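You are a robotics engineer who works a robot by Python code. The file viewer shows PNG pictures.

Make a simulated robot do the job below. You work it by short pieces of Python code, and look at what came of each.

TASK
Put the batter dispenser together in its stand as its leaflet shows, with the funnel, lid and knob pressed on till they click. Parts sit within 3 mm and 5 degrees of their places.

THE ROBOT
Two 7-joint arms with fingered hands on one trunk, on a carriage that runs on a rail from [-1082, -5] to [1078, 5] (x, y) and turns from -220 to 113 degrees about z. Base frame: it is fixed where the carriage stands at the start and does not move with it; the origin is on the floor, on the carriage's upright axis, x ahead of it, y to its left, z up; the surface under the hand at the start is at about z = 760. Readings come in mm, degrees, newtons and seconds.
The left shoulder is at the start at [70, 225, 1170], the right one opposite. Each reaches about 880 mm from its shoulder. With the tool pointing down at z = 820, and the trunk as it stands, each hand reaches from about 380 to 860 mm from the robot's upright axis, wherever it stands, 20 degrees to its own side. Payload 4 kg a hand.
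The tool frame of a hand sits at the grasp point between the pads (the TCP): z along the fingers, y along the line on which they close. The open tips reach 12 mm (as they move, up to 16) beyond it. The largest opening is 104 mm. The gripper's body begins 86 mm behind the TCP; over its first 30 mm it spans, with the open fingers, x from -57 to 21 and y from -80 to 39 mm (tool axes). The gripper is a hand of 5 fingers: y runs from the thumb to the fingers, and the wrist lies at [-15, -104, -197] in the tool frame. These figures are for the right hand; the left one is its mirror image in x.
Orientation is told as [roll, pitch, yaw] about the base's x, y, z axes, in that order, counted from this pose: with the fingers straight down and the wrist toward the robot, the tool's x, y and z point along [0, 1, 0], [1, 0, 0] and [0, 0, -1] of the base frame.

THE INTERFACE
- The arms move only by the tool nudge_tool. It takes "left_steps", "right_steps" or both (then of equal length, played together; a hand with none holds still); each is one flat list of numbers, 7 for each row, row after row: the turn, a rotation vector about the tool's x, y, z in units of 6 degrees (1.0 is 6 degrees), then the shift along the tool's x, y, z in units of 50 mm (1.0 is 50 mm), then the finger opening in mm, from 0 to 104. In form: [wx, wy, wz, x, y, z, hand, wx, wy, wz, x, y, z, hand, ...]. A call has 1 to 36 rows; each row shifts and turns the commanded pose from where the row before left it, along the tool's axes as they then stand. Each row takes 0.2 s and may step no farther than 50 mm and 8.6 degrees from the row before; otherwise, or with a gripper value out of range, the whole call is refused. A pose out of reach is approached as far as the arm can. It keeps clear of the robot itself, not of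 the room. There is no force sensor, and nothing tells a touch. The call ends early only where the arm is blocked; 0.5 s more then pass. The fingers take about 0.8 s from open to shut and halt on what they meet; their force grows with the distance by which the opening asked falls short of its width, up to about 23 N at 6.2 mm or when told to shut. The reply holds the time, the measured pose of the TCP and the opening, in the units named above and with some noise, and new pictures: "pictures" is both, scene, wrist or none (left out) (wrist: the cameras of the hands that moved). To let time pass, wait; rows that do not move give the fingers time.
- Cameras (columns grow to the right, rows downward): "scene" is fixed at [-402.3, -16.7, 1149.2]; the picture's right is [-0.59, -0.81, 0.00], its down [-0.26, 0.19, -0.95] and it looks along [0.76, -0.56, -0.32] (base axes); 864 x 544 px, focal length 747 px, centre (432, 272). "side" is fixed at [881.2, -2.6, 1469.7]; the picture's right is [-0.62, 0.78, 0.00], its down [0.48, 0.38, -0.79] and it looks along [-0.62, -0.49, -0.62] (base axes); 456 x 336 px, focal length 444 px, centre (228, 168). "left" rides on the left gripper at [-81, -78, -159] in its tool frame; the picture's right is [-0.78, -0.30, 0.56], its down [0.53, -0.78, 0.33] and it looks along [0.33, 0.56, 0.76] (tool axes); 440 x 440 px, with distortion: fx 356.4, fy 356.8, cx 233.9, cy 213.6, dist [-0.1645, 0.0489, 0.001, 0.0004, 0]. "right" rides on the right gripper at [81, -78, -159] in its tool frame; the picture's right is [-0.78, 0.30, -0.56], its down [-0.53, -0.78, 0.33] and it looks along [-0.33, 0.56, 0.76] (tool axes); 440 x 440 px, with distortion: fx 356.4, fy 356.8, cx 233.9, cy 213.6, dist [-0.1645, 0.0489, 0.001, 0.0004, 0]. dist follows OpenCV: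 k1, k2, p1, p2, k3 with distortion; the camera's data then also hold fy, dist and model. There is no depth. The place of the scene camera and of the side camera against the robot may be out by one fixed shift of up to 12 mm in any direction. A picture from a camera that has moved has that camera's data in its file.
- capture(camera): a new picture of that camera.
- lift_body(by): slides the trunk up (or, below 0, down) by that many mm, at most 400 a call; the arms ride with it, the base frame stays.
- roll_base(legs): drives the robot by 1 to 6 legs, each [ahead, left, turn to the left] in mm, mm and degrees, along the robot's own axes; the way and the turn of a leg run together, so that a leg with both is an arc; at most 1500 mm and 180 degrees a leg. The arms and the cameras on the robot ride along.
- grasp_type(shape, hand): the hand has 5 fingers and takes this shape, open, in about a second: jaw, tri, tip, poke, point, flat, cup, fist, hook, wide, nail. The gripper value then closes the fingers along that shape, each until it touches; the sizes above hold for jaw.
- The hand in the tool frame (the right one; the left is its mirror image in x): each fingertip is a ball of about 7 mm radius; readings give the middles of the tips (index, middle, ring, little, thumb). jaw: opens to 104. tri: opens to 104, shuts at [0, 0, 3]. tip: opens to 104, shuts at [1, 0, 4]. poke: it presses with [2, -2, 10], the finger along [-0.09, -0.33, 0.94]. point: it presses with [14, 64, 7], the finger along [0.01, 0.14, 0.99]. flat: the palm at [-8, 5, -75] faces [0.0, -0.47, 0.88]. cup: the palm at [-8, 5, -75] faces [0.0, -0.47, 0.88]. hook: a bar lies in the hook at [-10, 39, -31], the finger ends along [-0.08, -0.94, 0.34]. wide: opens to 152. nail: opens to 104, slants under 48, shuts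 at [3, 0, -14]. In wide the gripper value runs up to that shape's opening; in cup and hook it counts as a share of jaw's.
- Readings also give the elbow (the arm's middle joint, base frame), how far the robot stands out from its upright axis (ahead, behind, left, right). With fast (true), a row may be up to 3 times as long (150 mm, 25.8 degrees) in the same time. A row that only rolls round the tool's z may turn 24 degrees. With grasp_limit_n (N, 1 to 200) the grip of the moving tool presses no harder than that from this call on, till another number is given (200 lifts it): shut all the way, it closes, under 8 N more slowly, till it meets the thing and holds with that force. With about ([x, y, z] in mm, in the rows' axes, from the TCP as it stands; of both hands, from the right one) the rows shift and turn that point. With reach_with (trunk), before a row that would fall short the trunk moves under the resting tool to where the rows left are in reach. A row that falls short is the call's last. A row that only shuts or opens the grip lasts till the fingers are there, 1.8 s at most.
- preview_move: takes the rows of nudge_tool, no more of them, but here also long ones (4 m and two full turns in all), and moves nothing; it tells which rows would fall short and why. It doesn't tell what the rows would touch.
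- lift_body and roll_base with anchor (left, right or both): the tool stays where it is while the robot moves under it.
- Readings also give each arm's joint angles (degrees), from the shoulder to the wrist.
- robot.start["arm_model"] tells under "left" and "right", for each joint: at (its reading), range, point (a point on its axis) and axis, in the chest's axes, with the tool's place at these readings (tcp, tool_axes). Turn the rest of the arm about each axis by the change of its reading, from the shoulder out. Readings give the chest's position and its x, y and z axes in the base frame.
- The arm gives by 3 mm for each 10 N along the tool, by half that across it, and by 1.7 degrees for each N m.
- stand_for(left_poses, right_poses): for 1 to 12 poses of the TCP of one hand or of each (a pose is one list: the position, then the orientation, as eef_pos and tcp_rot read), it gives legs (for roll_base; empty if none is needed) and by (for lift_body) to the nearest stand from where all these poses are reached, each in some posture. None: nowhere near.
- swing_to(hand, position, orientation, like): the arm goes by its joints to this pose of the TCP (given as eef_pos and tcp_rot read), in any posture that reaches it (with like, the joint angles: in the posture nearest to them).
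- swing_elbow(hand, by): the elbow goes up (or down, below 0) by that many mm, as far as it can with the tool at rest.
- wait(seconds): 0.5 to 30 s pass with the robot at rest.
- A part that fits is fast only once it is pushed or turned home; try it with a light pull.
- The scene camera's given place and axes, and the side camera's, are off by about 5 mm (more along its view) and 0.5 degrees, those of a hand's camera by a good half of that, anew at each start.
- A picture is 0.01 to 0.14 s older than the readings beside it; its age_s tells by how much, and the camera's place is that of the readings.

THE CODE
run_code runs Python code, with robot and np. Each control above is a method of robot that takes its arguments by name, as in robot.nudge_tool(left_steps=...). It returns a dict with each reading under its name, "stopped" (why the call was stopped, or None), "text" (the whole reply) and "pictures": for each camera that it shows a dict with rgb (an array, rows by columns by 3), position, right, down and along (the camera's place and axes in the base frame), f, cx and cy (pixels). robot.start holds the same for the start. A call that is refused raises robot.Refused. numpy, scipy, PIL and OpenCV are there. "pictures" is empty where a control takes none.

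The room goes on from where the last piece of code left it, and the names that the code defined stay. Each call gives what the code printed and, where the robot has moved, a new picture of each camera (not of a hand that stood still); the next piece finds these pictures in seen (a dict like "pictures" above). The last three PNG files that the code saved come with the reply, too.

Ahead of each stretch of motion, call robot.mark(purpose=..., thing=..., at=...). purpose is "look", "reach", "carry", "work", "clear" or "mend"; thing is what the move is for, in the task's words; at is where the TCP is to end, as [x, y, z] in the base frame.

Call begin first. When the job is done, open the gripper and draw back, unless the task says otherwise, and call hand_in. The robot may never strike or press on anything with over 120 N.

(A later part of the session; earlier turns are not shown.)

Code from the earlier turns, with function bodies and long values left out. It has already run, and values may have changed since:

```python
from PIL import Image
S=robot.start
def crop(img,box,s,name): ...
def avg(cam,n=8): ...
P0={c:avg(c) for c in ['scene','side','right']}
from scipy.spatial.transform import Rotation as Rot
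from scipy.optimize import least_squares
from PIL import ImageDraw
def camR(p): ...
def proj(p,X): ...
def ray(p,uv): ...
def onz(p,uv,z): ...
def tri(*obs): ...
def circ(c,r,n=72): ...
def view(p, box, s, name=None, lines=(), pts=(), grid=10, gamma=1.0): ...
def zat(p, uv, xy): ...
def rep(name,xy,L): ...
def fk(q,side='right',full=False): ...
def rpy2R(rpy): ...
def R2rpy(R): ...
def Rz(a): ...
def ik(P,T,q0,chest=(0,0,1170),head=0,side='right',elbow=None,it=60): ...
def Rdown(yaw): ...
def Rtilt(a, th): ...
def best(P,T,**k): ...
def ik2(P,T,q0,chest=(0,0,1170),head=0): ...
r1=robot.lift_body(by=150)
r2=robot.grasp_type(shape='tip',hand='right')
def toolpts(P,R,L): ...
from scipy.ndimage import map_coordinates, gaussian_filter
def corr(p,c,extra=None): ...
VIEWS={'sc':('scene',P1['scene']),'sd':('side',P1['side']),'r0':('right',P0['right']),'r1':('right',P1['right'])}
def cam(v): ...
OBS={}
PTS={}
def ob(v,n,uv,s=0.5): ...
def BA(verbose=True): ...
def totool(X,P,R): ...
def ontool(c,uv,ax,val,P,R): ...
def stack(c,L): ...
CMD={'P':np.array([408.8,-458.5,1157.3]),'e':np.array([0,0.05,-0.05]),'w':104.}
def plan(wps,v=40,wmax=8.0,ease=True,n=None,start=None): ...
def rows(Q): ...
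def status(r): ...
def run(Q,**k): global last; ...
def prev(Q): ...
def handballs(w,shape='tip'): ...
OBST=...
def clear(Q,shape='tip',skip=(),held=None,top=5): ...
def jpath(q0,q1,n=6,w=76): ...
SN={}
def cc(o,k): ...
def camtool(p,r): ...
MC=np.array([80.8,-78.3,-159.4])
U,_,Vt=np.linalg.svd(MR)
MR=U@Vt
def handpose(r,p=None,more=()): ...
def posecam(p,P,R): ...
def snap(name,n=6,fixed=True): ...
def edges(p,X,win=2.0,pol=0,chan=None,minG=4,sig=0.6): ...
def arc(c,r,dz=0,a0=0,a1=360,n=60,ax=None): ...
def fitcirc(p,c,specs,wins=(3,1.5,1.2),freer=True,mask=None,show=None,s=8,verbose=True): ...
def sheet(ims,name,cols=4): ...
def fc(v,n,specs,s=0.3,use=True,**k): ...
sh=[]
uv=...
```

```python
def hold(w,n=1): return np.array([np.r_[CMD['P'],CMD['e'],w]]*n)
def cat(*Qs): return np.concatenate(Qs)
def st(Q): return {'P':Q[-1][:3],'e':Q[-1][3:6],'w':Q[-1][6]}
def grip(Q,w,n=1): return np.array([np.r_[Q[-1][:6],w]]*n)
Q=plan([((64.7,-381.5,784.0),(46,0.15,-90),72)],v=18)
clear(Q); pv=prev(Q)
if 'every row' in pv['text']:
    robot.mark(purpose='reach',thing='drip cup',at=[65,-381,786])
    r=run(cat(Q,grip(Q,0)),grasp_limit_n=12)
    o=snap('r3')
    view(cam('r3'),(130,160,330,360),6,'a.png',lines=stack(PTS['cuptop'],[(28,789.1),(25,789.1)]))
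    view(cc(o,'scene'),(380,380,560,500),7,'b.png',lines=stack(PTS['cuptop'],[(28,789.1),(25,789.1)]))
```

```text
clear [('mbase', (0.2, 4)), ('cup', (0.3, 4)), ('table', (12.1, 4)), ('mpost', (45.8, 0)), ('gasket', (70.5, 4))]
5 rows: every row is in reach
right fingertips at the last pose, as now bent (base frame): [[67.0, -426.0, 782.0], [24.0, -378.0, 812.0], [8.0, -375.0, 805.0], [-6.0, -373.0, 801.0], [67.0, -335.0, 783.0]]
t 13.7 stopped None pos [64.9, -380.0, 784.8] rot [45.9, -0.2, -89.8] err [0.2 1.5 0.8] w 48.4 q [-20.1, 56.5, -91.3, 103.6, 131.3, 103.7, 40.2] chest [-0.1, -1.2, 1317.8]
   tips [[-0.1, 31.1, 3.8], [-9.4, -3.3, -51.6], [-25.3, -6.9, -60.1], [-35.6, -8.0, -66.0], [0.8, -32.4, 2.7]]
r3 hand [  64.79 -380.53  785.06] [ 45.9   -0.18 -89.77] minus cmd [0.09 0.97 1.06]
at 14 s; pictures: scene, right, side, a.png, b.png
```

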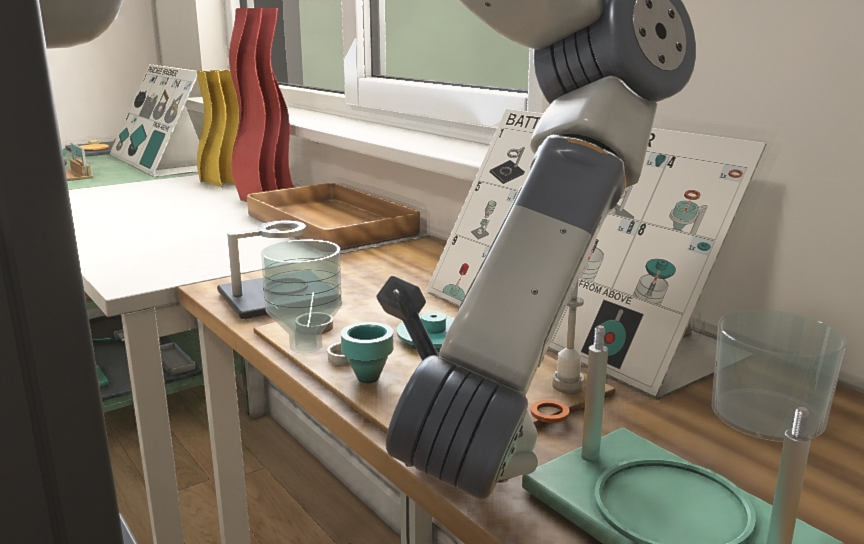

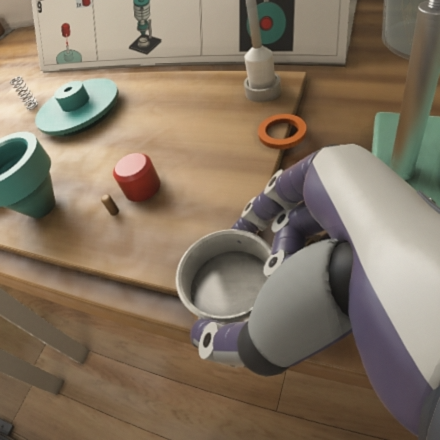

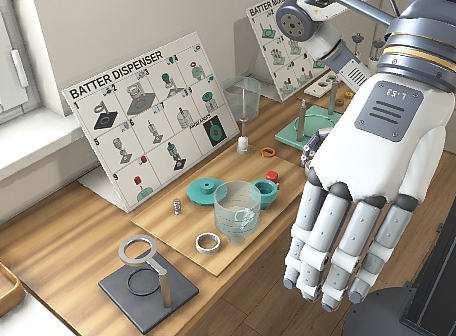

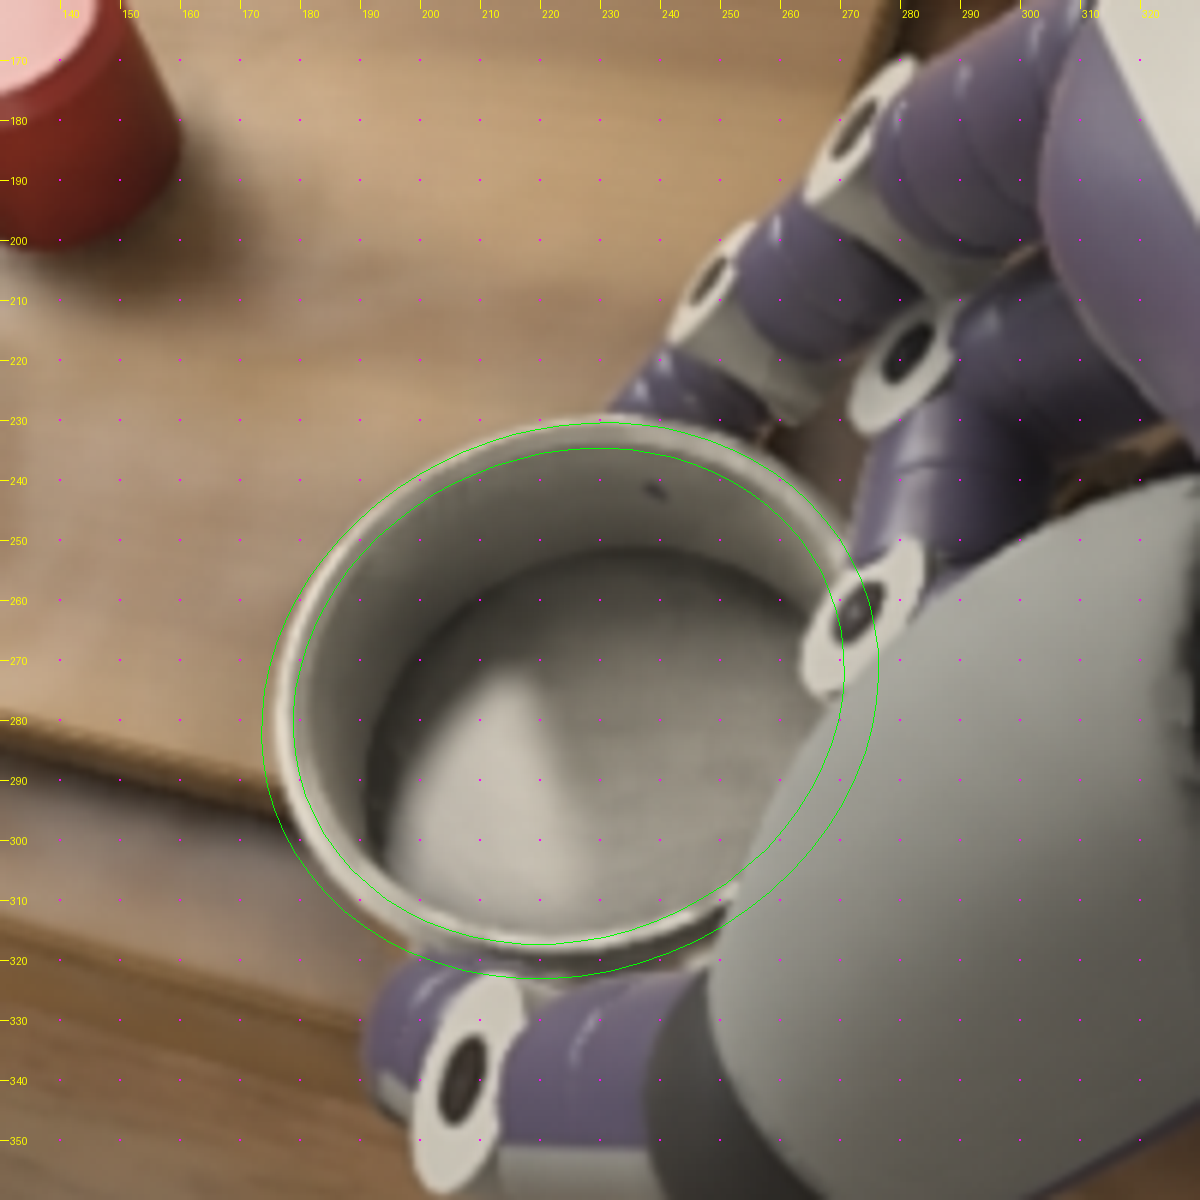

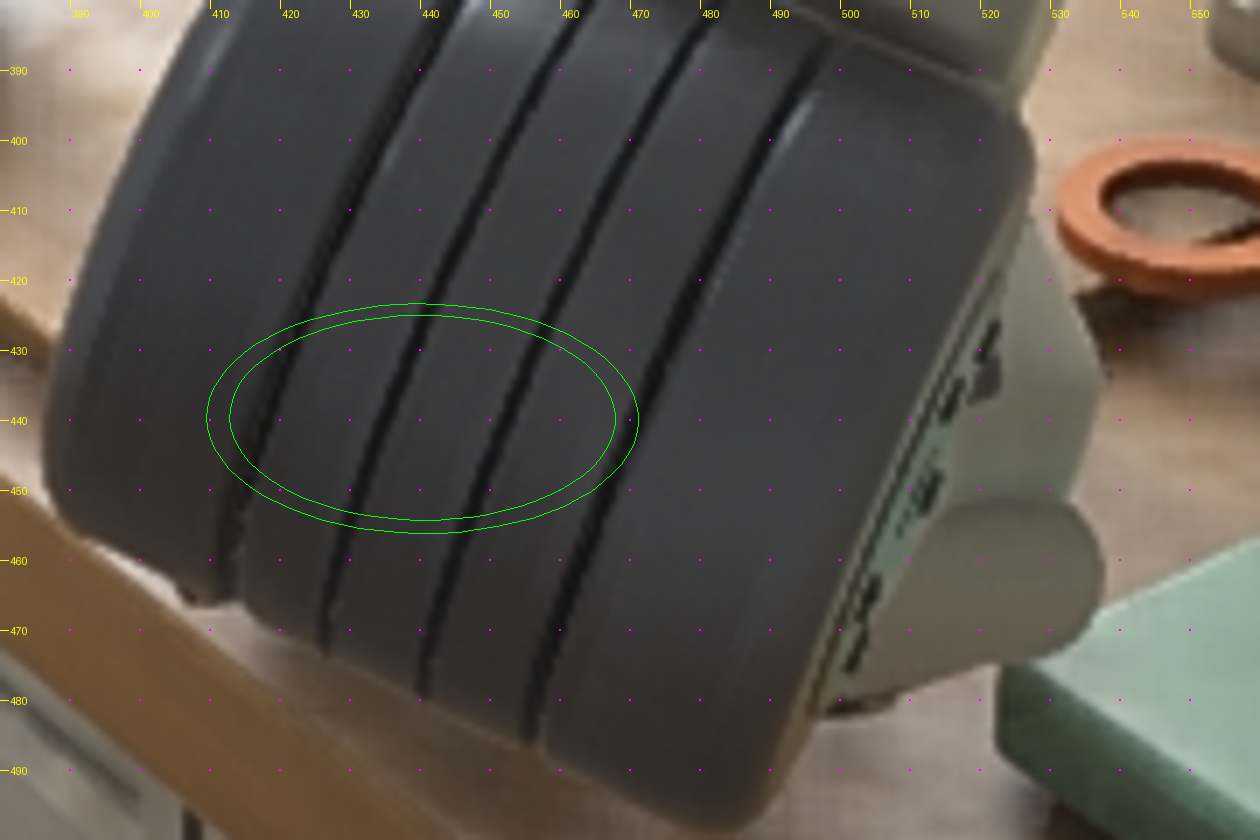

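```python
def fitpose(items,c,ax=(0,0),pri=(3,3,3,3,3),wins=(2.5,1.5,1.0),show=None,verbose=True,freer=0):
    """items: (camera, spec) pairs on one solid of revolution. Fits centre (mm) and lean of its axis (deg, towards +x,+y)."""
    x0=np.r_[c,ax,[sp['r'] for p,sp in items]].astype(float); x=x0.copy()
    def cur(x,j):
        sp=items[j][1]; return arc(x[:3],x[5+j],sp.get('dz',0),*sp.get('a',(0,360)),n=sp.get('n',60),ax=np.radians(x[3:5]))
    for w in wins:
        E=[[e for e in edges(p,cur(x,j),w*sp.get('ws',1),sp.get('pol',0),sp.get('chan'),sp.get('minG',3)) if sp.get('mask') is None or sp['mask'](e[1])] for j,(p,sp) in enumerate(items)]
        def f(x):
            r=[]
            for j,Ej in enumerate(E):
                if Ej: uv=proj(items[j][0],cur(x,j)); r+=[(uv[i]-q)@n*items[j][1].get('w',1) for i,q,n in Ej]
            return np.r_[r,(x-x0)[:5]/np.array(pri)*0.5,(x-x0)[5:]*np.array([30 if not sp.get('free',freer) else 0.3 for p,sp in items])]
        so=least_squares(f,x,loss='soft_l1',f_scale=0.3); x=so.x
    if verbose: print('  pose c',x[:3],'lean',x[3:5],'r',x[5:],'n',[len(e) for e in E],'mad %.2f'%np.median(np.abs(so.fun)))
    if show is not None:
        for pid in dict.fromkeys(id(p) for p,sp in items):
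            js=[j for j,(p,sp) in enumerate(items) if id(p)==pid]; p=items[js[0]][0]
            al=np.concatenate([proj(p,cur(x,j)) for j in js]); m=(al.min(0)+al.max(0))/2; h=int((al.max(0)-al.min(0)).max()/2+10); box=(int(m[0])-h,int(m[1])-h,int(m[0])+h,int(m[1])+h); s=640/(2*h)
            im=view(p,box,s,None,lines=[cur(x,j) for j in js],grid=10); dr=ImageDraw.Draw(im)
            for j in js:
                for i,q,n in E[j]: a=(q-box[:2])*s; dr.rectangle([a[0]-1,a[1]-1,a[0]+1,a[1]+1],fill=(255,0,0))
            show.append(im)
    return x
sh=[]
c2,c3=cam('r2'),cam('r3')
m2=lambda q:q[1]<337 and q[0]+0.5*q[1]<403; m3=lambda q:q[0]+0.35*q[1]<356
x=fitpose([(c2,dict(r=27.4,pol=-1,chan=(0,0,1),mask=m2,free=1)),(c2,dict(r=25,dz=-19,pol=1,a=(-150,40),mask=m2,free=1))],PTS['cuptop'],pri=(1,1,.1,.01,.01),show=sh,wins=(1.5,1))
x=fitpose([(c3,dict(r=x[5],pol=-1,chan=(0,0,1),mask=m3)),(c3,dict(r=x[6],dz=-19,pol=1,a=(-150,40),mask=m3))],PTS['cuptop']+[-.7,-1,0],show=sh)
sheet(sh,'a.png')
def clearobj(Q,off,r,z0,z1,skip=(),top=4):
    res={}
    for i,q in enumerate(Q):
        c=q[:3]+rpy2R(q[3:6])@np.array(off)
        for n,(x,y,ro,a,b) in OBST.items():
            if n in skip: continue
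            dr=np.hypot(c[0]-x,c[1]-y)-r-ro; dz=max(a-(c[2]+z1),c[2]+z0-b); d=np.hypot(dr,dz) if dr>0 and dz>0 else max(dr,dz)
            if d<res.get(n,(1e9,))[0]: res[n]=(round(float(d),1),i)
    print('load clear',sorted(res.items(),key=lambda a:a[1][0])[:top])
cupoff=totool(x[:3],SN['r3']['P'],SN['r3']['R']); print(cupoff)
OBST.pop('cup'); OBST['mbase']=(-135,-482,120,760,782)
Q=plan([((75,-385,825),(46,0,-88),0),((225,-465,895),(46,0,-65),0),((400,-545,885),(46,0,-45),0),((510,-535,835),(46,0,-35),0),((548,-490,806),(46,0,-35),0)],v=42)
clear(Q,held=50,top=7); clearobj(Q,cupoff,28,-22,0); prev(Q)
```

```text
pose c [  67.67 -380.29  789.11] lean [0. 0.] r [27.98 24.74] n [34, 52] mad 0.09
  pose c [  67.36 -381.74  787.66] lean [-0.71  1.12] r [27.98 24.74] n [37, 51] mad 0.10
[3.65 1.23 0.03]
clear [('sbase', (21.0, 16)), ('mbase', (24.8, 0)), ('sring', (25.2, 16)), ('table', (26.1, 0)), ('rod', (34.6, 9)), ('mpost', (37.4, 2)), ('spring', (55.8, 16))]
load clear [('sbase', (13.6, 16)), ('table', (18.7, 0)), ('sring', (34.1, 14)), ('nozzle', (47.9, 4))]
17 rows: every row is in reach
right fingertips at the last pose, as now bent (base frame): [[575.0, -505.0, 804.0], [520.0, -523.0, 836.0], [508.0, -535.0, 830.0], [500.0, -545.0, 827.0], [522.0, -469.0, 805.0]]
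at 14 s; pictures: scene, side, a.png
```

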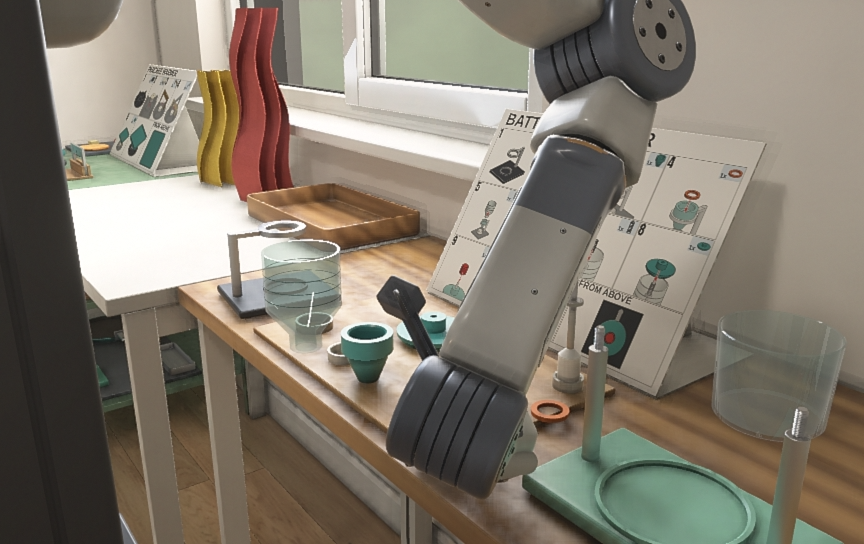

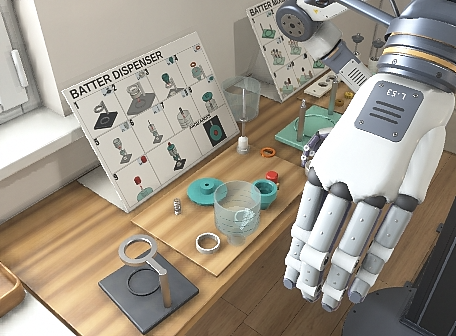

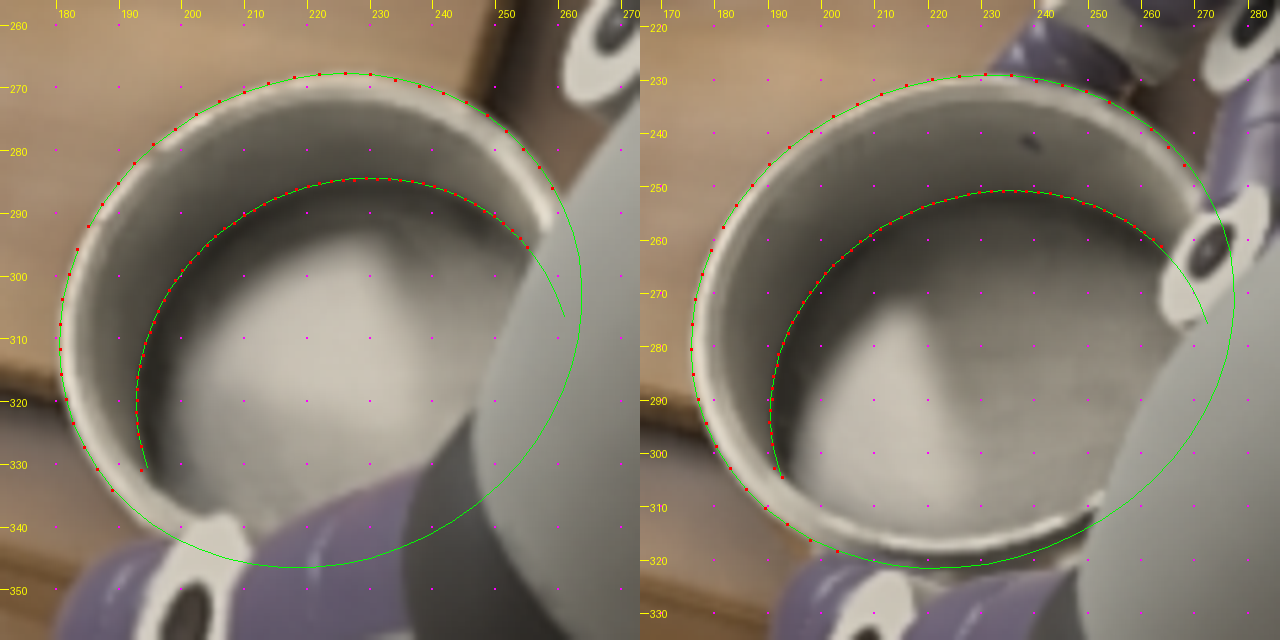

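```python
robot.mark(purpose='carry',thing='drip cup',at=[563,-469,792])
r=run(Q)
o=snap('r4')
cw=o['P']+o['R']@cupoff; b=PTS['ringtop']
LL=stack(cw,[(28,cw[2]),(28,cw[2]-21)])+[(L,(255,255,0)) for L in stack(b,[(31.5,775.5),(29,775.5),(34,866.6),(24,866.6)])]
view(cam('r4'),(60,130,330,400),5,'a.png',lines=LL)
view(cc(o,'scene'),(230,200,380,330),8,'b.png',lines=LL)
view(cc(o,'side'),(90,210,200,320),10,'c.png',lines=LL)
```

```text
t 17.6 stopped None pos [545.0, -490.0, 807.2] rot [46.1, 0.1, -35.2] err [-3.   0.   1.2] w 48.1 q [28.0, 62.2, -72.6, 59.9, 42.8, 16.6, 93.9] chest [-0.2, 0.7, 1320.2]
   tips [[-0.1, 31.1, 3.8], [-9.4, -2.2, -59.8], [-25.2, -4.7, -65.2], [-37.3, -6.0, -70.0], [0.2, -32.1, 3.3]]
r4 hand [ 545.31 -490.41  807.28] [ 46.05   0.11 -35.18] minus cmd [-2.69 -0.41  1.28]
at 18 s; pictures: scene, right, side, a.png, b.png, c.png
```

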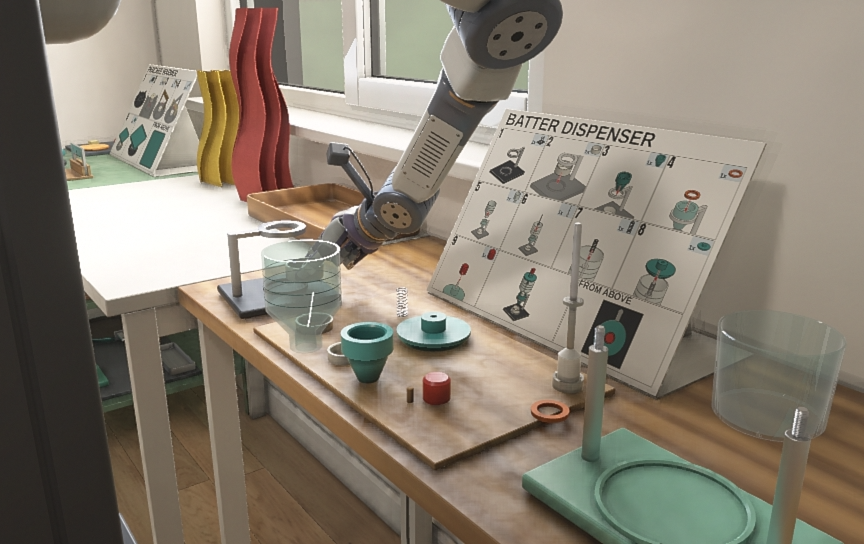

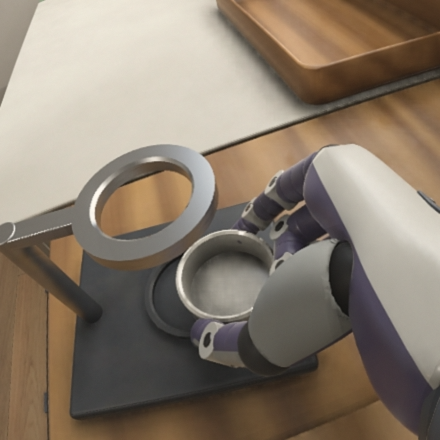

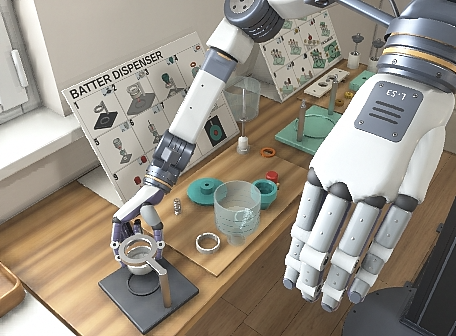

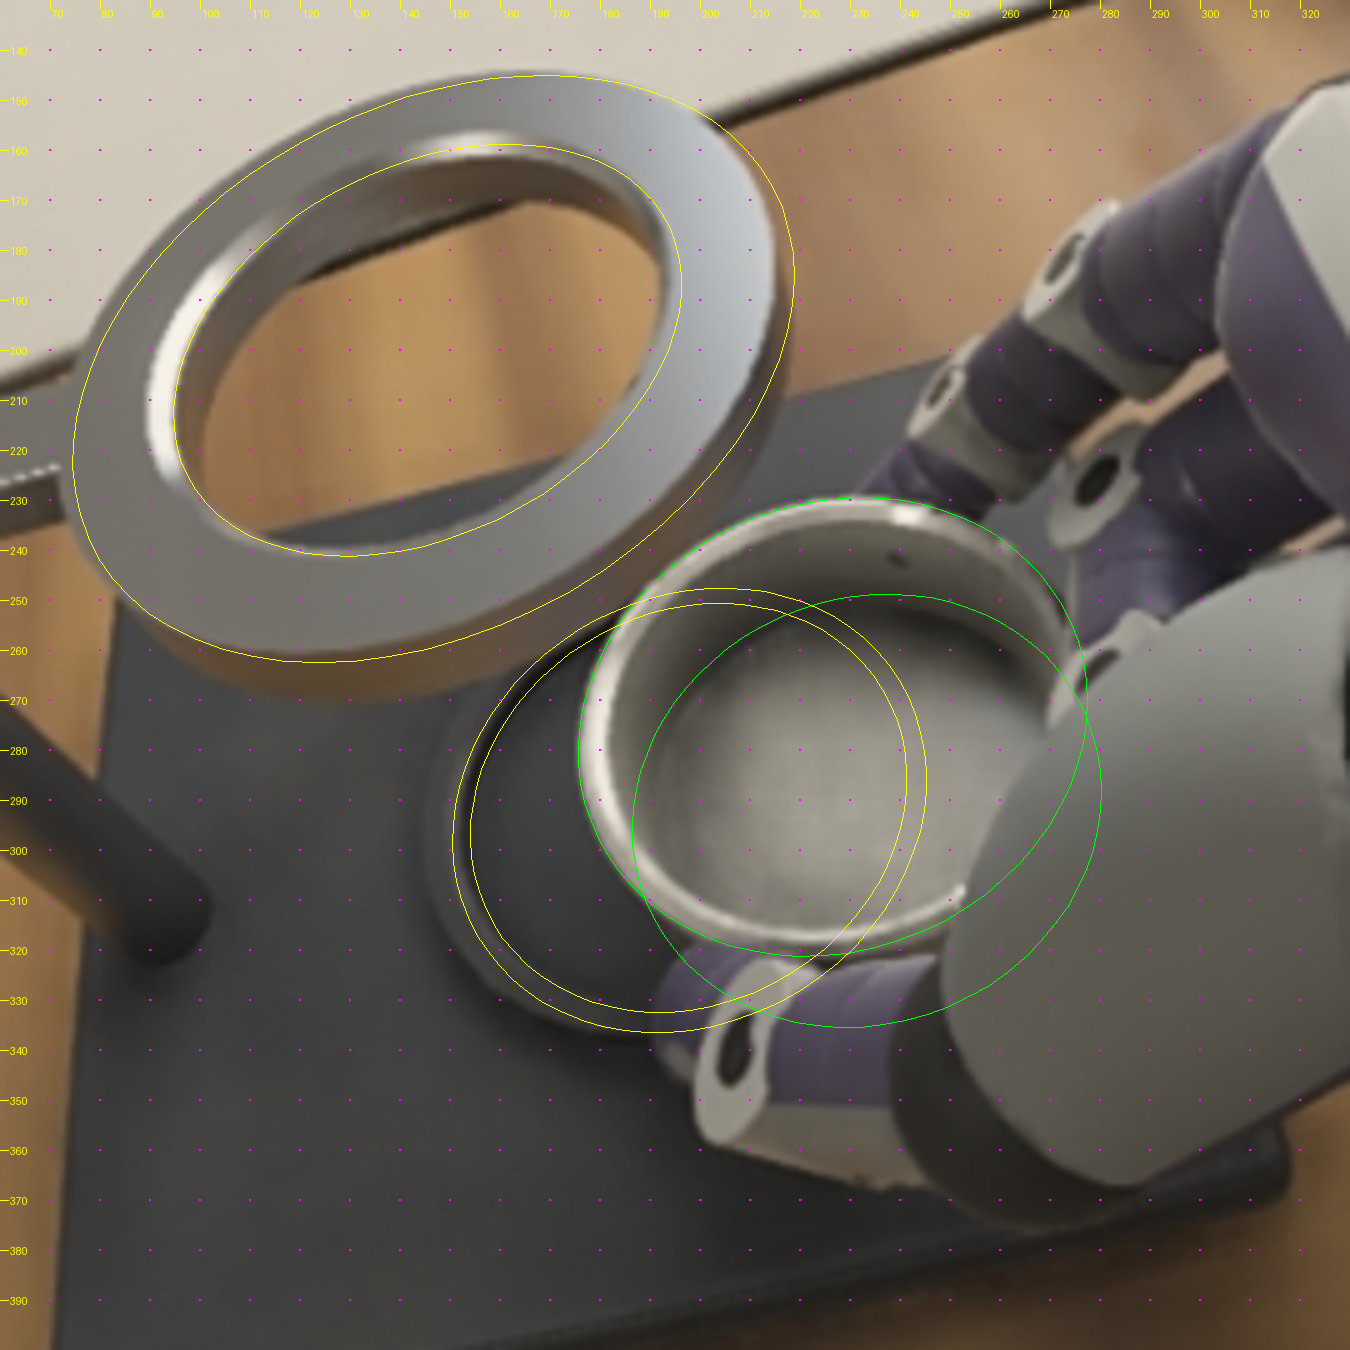

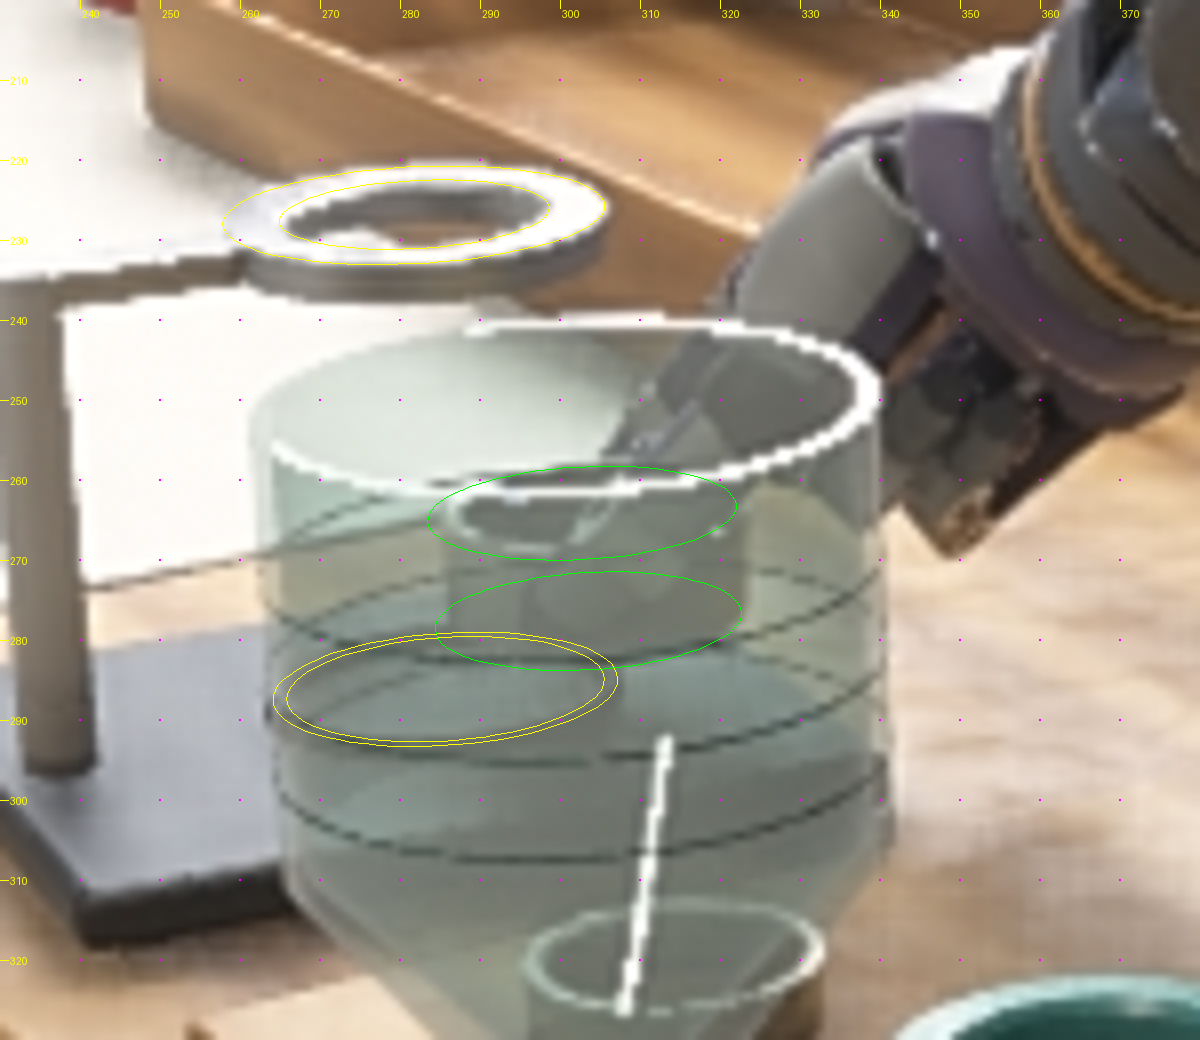

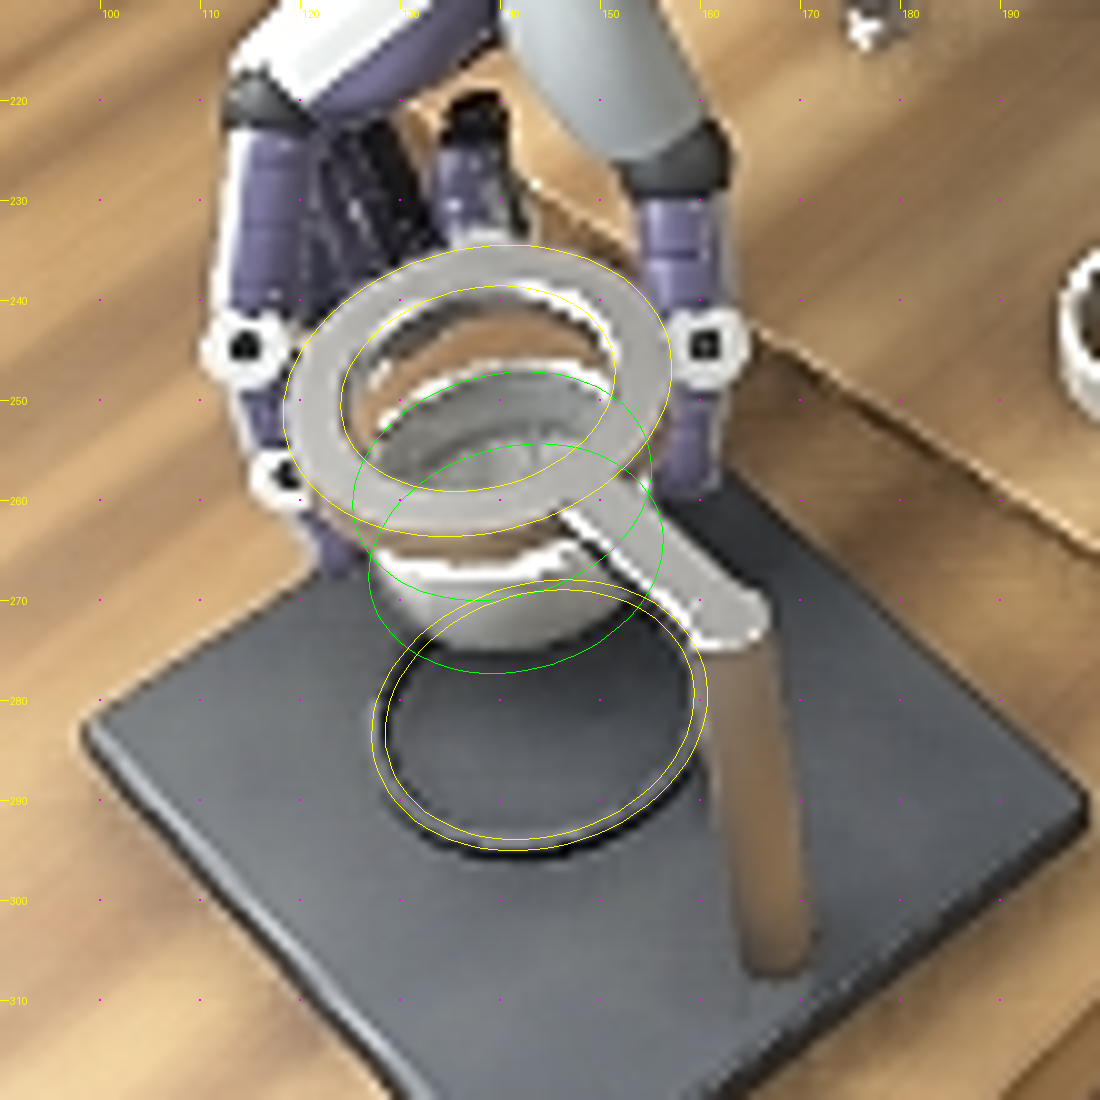

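```python
sh=[]
fc('r4','ringtop',[dict(r=34,minG=2,a=(-60,200)),dict(r=34,dz=-6.3,minG=2,a=(160,290))],wins=(3.5,1.5,1.0),s=0.5)
for n,spec in [('noztop',[dict(r=29,pol=-1),dict(r=21.7,pol=1)]),('knobtop',[dict(r=11.7,pol=1,chan=(1,-1.3,0))]),('gasket',[dict(r=19.9,pol=-1,chan=(1,-1,0),a=(170,370)),dict(r=13.3,pol=1,chan=(1,-1,0),a=(0,180))]),('lidhole',[dict(r=15.7,pol=-1,a=(60,230)),dict(r=4.1,pol=1)])]:
    fc('r3',n,spec,wins=(2,1.2,1.0))
sheet(sh,'a.png',3)
view(cam('r4'),(130,230,230,350),11,'b.png',gamma=0.55)
view(cam('r4'),(0,200,340,440),4.5,'c.png',gamma=0.6)
BA()
```

```text
r4 ringtop  fit uv [140.66 195.16] r [33.73 34.79] n [55, 41] mad 0.11 C [ 564.74 -465.84  867.52]
r3 noztop  fit uv [  1.12 157.72] r [28.91 21.65] n [30, 30] mad 0.09 C [ 246.87 -414.55  823.81]
r3 knobtop  fit uv [130.53 164.78] r [11.81] n [39] mad 0.09 C [ 163.54 -447.88  792.24]
r3 gasket  fit uv [281.96 128.57] r [19.43 13.04] n [60, 60] mad 0.09 C [  69.49 -522.21  772.4 ]
r3 lidhole  fit uv [68.1  89.48] r [15.67  4.28] n [60, 60] mad 0.11 C [ 294.15 -540.61  796.52]
cost 26.9 dof 100
{'scene': array([ 7.59,  1.23, -1.76,  0.08,  0.03,  0.04]), 'side': array([-3.9 ,  2.67,  8.22,  0.12, -0.33,  0.03]), 'right': array([ 1.26,  1.67, -0.39,  0.09, -0.43,  0.07])}
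sd right [0.94 0.82 1.07 0.11 0.11 0.13]
EX {'r0': array([ 0.02, -0.02,  0.04,  0.01,  0.  , -0.  ]), 'r1': array([ 0.04,  0.15,  0.03, -0.  , -0.01,  0.01]), 'r2': array([ 0.3 , -0.06, -0.15, -0.  , -0.01, -0.03]), 'r3': array([-0.09,  0.23,  0.2 ,  0.  , -0.01,  0.02]), 'r4': array([-0.15, -0.31, -0.24, -0.  ,  0.01, -0.  ])}
basec1     [ 511.99 -374.19  771.73] [1.29 0.9  1.54] sc(-0.2,0.7) sd(0.3,-0.7) r0(0.5,-0.3)
basering   [ 564.28 -466.89  774.19] [1.16 0.77 1.95] sc(0.8,1.5) sd(-0.0,-0.6) r0(0.9,-1.0) r1(0.7,-0.0)
boardc1    [ 464.2  -371.68  764.97] [1.06 0.81 1.48] sc(0.1,-0.4) sd(-0.1,0.6) r0(-0.3,0.0) r1(0.1,0.2)
boardc2    [ 465.41 -617.65  767.35] [1.37 1.65 2.2 ] sd(-0.1,-0.0) r1(-0.1,0.0)
collar     [ 101.12 -582.48  867.86] [1.14 1.71 1.13] sc(0.0,-0.0) sd(-0.4,-0.6) r2(-0.3,0.2)
cuptop     [  66.93 -380.49  788.84] [0.97 1.18 1.43] sc(0.0,-0.0) sd(-0.1,0.2) r2(0.1,0.1)
funbot     [ 366.16 -398.01  767.44] [0.79 0.74 1.38] sc(0.2,-0.3) sd(0.4,0.5) r0(-0.1,0.3) r1(0.0,0.1)
funtop     [ 366.13 -398.01  891.64] [0.78 0.72 1.04] sc(0.0,-0.4) sd(-0.0,0.3) r0(0.0,0.1) r1(-0.0,-0.1)
gasket     [  69.01 -522.7   772.09] [0.98 1.64 1.4 ] sc(0.1,-0.1) sd(0.2,0.3) r2(-0.1,0.0) r3(0.1,0.1)
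knobtop    [ 163.33 -448.16  792.09] [1.08 1.28 1.33] sc(-0.1,0.1) sd(-0.0,-0.3) r2(0.0,-0.1) r3(-0.0,-0.0)
lidhole    [ 294.38 -541.    796.87] [0.9  1.12 1.  ] sc(0.0,0.1) sd(-0.0,0.0) r1(-0.1,-0.0) r2(0.0,-0.0) r3(0.0,-0.1)
noztop     [ 246.96 -414.61  823.89] [0.88 0.9  1.  ] sc(-0.0,-0.1) sd(-0.1,-0.1) r2(0.1,0.1) r3(-0.1,-0.0)
pin        [ 175.45 -422.5   783.43] [1.35 1.3  1.57] sc(0.1,0.0) sd(-0.1,-0.2) r2(-0.1,0.0)
post1      [ -21.5  -482.41  903.15] [1.1  1.91 1.29] sc(-0.2,0.9) sd(0.4,-0.1) r2(-0.1,-0.5)
posttop    [ 573.59 -395.65  866.17] [1.29 0.79 1.2 ] sc(-0.3,-0.3) sd(0.2,0.2) r0(-0.1,0.4) r1(0.2,-0.0)
ringA      [ 415.05 -435.84  778.77] [0.9  0.83 1.38] sc(0.2,0.0) sd(-0.3,-0.2) r0(-0.0,-0.0) r1(0.0,-0.0)
ringB      [ 309.39 -421.03  777.29] [ 1.46  2.7  26.35] r0(0.1,-0.1) r1(-0.1,0.1)
ringtop    [ 564.29 -466.92  867.  ] [1.14 0.74 0.89] sc(-0.1,-0.0) sd(0.1,-0.1) r0(-0.0,-0.0) r1(-0.0,-0.1) r4(0.1,0.0)
rodtop     [ 101.18 -582.48  951.21] [1.15 1.69 1.04] sc(0.0,0.1) sd(0.2,-0.4)
springtop  [ 382.07 -552.4   805.18] [1.17 1.21 1.2 ] sc(-0.1,0.3) sd(-0.1,0.1) r1(0.1,0.3) r2(-0.4,-0.1)
{'t0_0': [('sc', array([-0.22,  0.04]))], 't0_1': [('sc', array([0.29, 0.01]))], 't0_2': [('sc', array([0.42, 0.08]))], 't0_4': [('sc', array([-0.45,  0.06]))], 't1_0': [('sd', array([-0.17,  0.39]))], 't1_4': [('sd', array([-0.19,  0.09]))]}
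at 18 s; pictures: a.png, b.png, c.png
```

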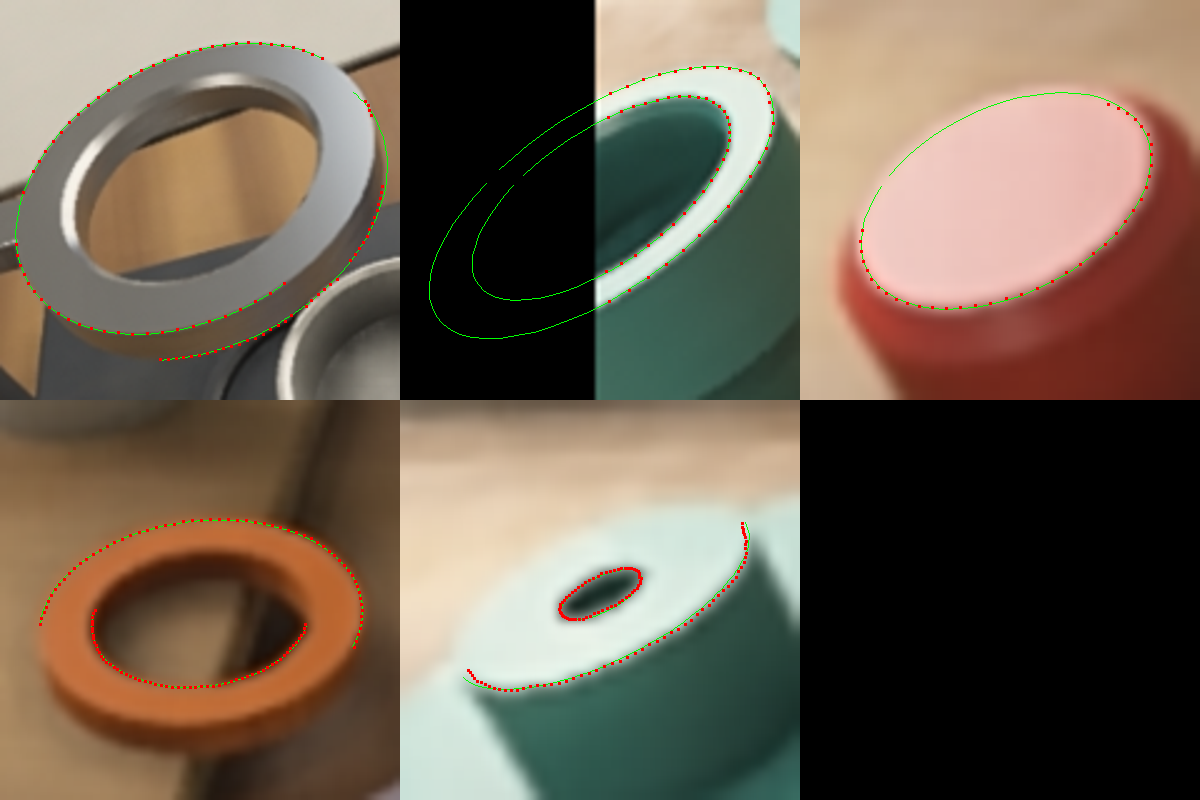

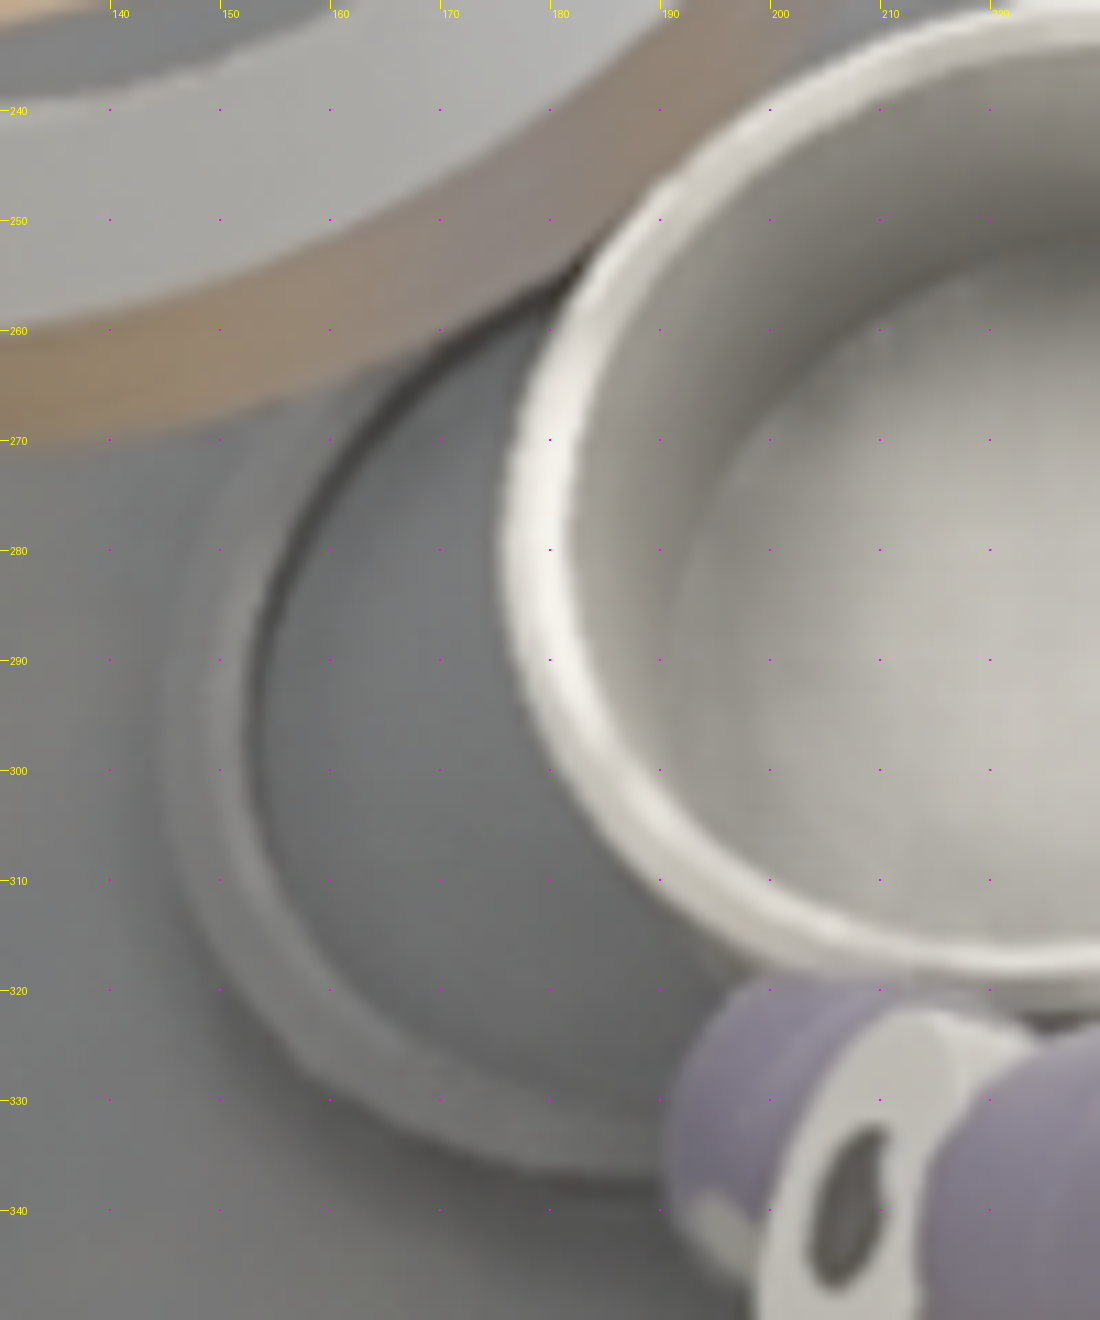

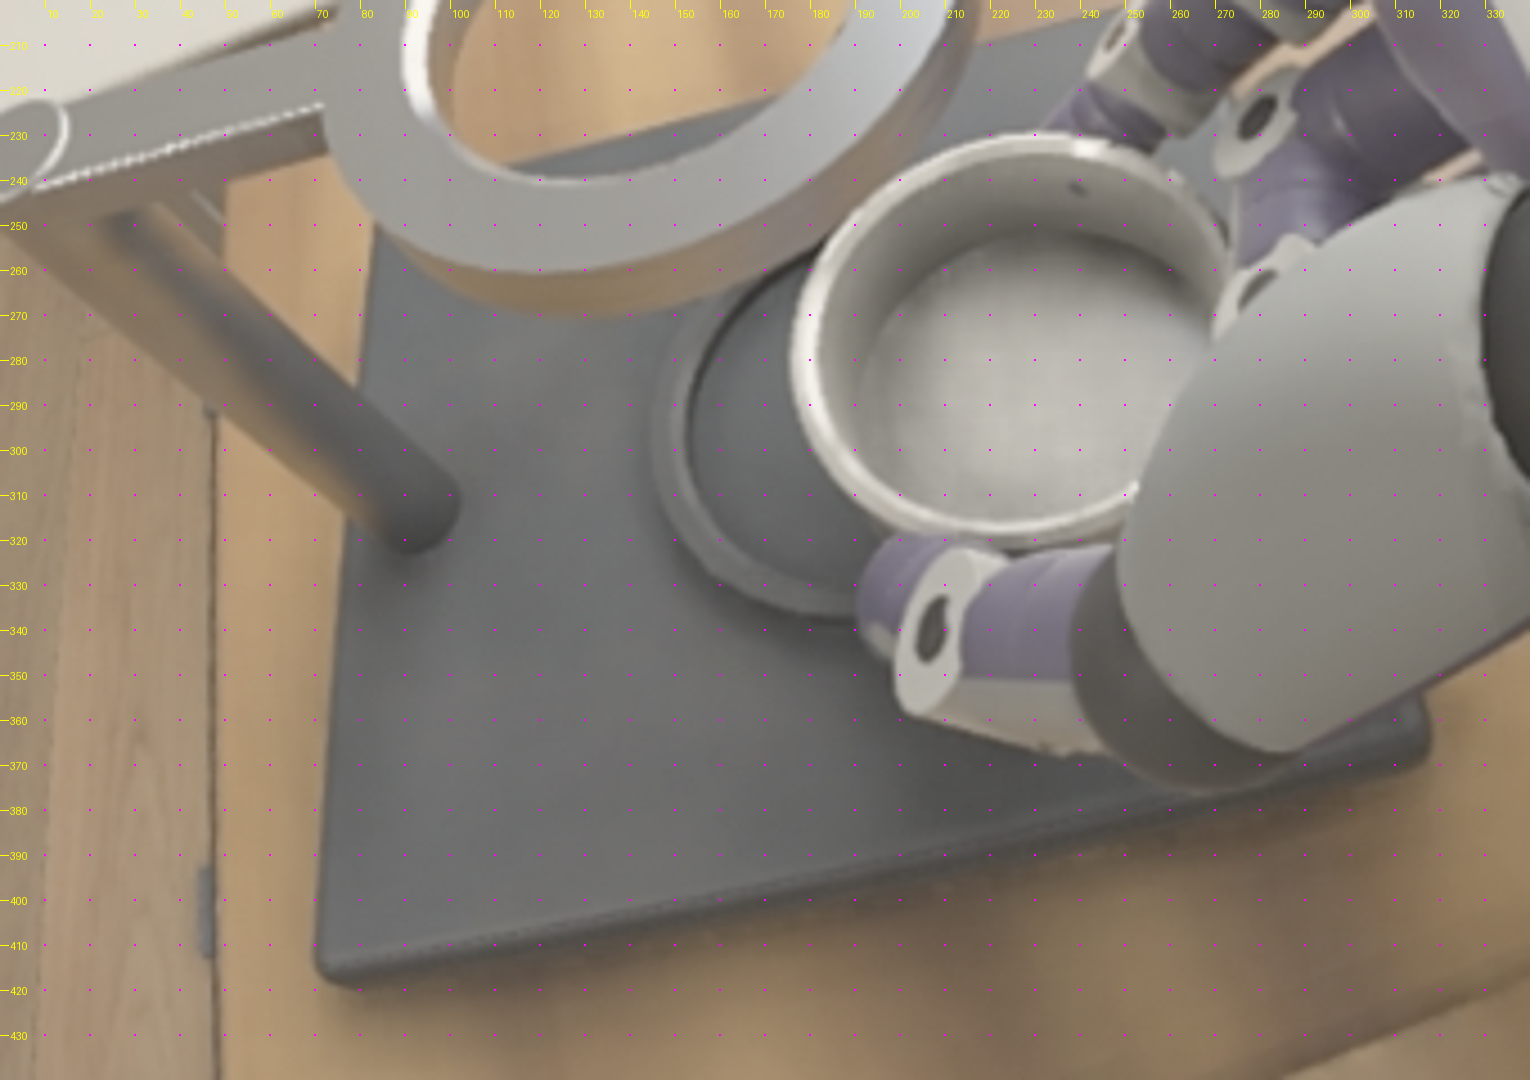

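```python
o=SN['r4']; c4=cam('r4'); csd=cc(o,'side'); csc=cc(o,'scene'); sh=[]
b=PTS['ringtop'].copy(); b[2]=775.3
xb=fitpose([(c4,dict(r=32.5,pol=-1,a=(110,200),minG=1,free=1)),(c4,dict(r=29.6,pol=1,a=(20,100),minG=1,free=1)),(cam('r0'),dict(r=32.5,pol=-1,a=(110,230),minG=1,free=1)),(cam('sd'),dict(r=32.5,pol=-1,a=(-30,70),minG=1,free=1)),(cam('sd'),dict(r=29.6,pol=1,a=(190,300),minG=1,free=1))],b,pri=(.3,.3,2,.01,.01),wins=(1.5,1),show=sh)
cw=o['P']+o['R']@cupoff
x=fitpose([(c4,dict(r=27.98,pol=-1,chan=(0,0,1),mask=m3)),(c4,dict(r=24.74,dz=-19,pol=1,a=(-95,95),mask=m3,minG=1.5))],cw,show=sh)
print(totool(x[:3],o['P'],o['R']))
sheet(sh,'a.png',2)
cw=x[:3]
LL=stack(cw,[(28,cw[2]),(28,cw[2]-20)])+[(L,(255,255,0)) for L in stack(b,[(32.5,775.5),(29.6,775.5)])]
view(csc,(270,245,340,300),16,'b.png',lines=LL)
view(csd,(110,230,170,300),16,'c.png',lines=LL)
```

```text
pose c [ 564.37 -467.04  777.14] lean [ 0. -0.] r [32.91 28.42 32.48 31.87 29.52] n [46, 60, 60, 60, 56] mad 0.13
  pose c [ 547.68 -490.09  806.85] lean [-6.09 -2.42] r [27.98 24.74] n [35, 27] mad 0.29
[0.83 1.75 1.47]
at 18 s; pictures: a.png, b.png, c.png
```

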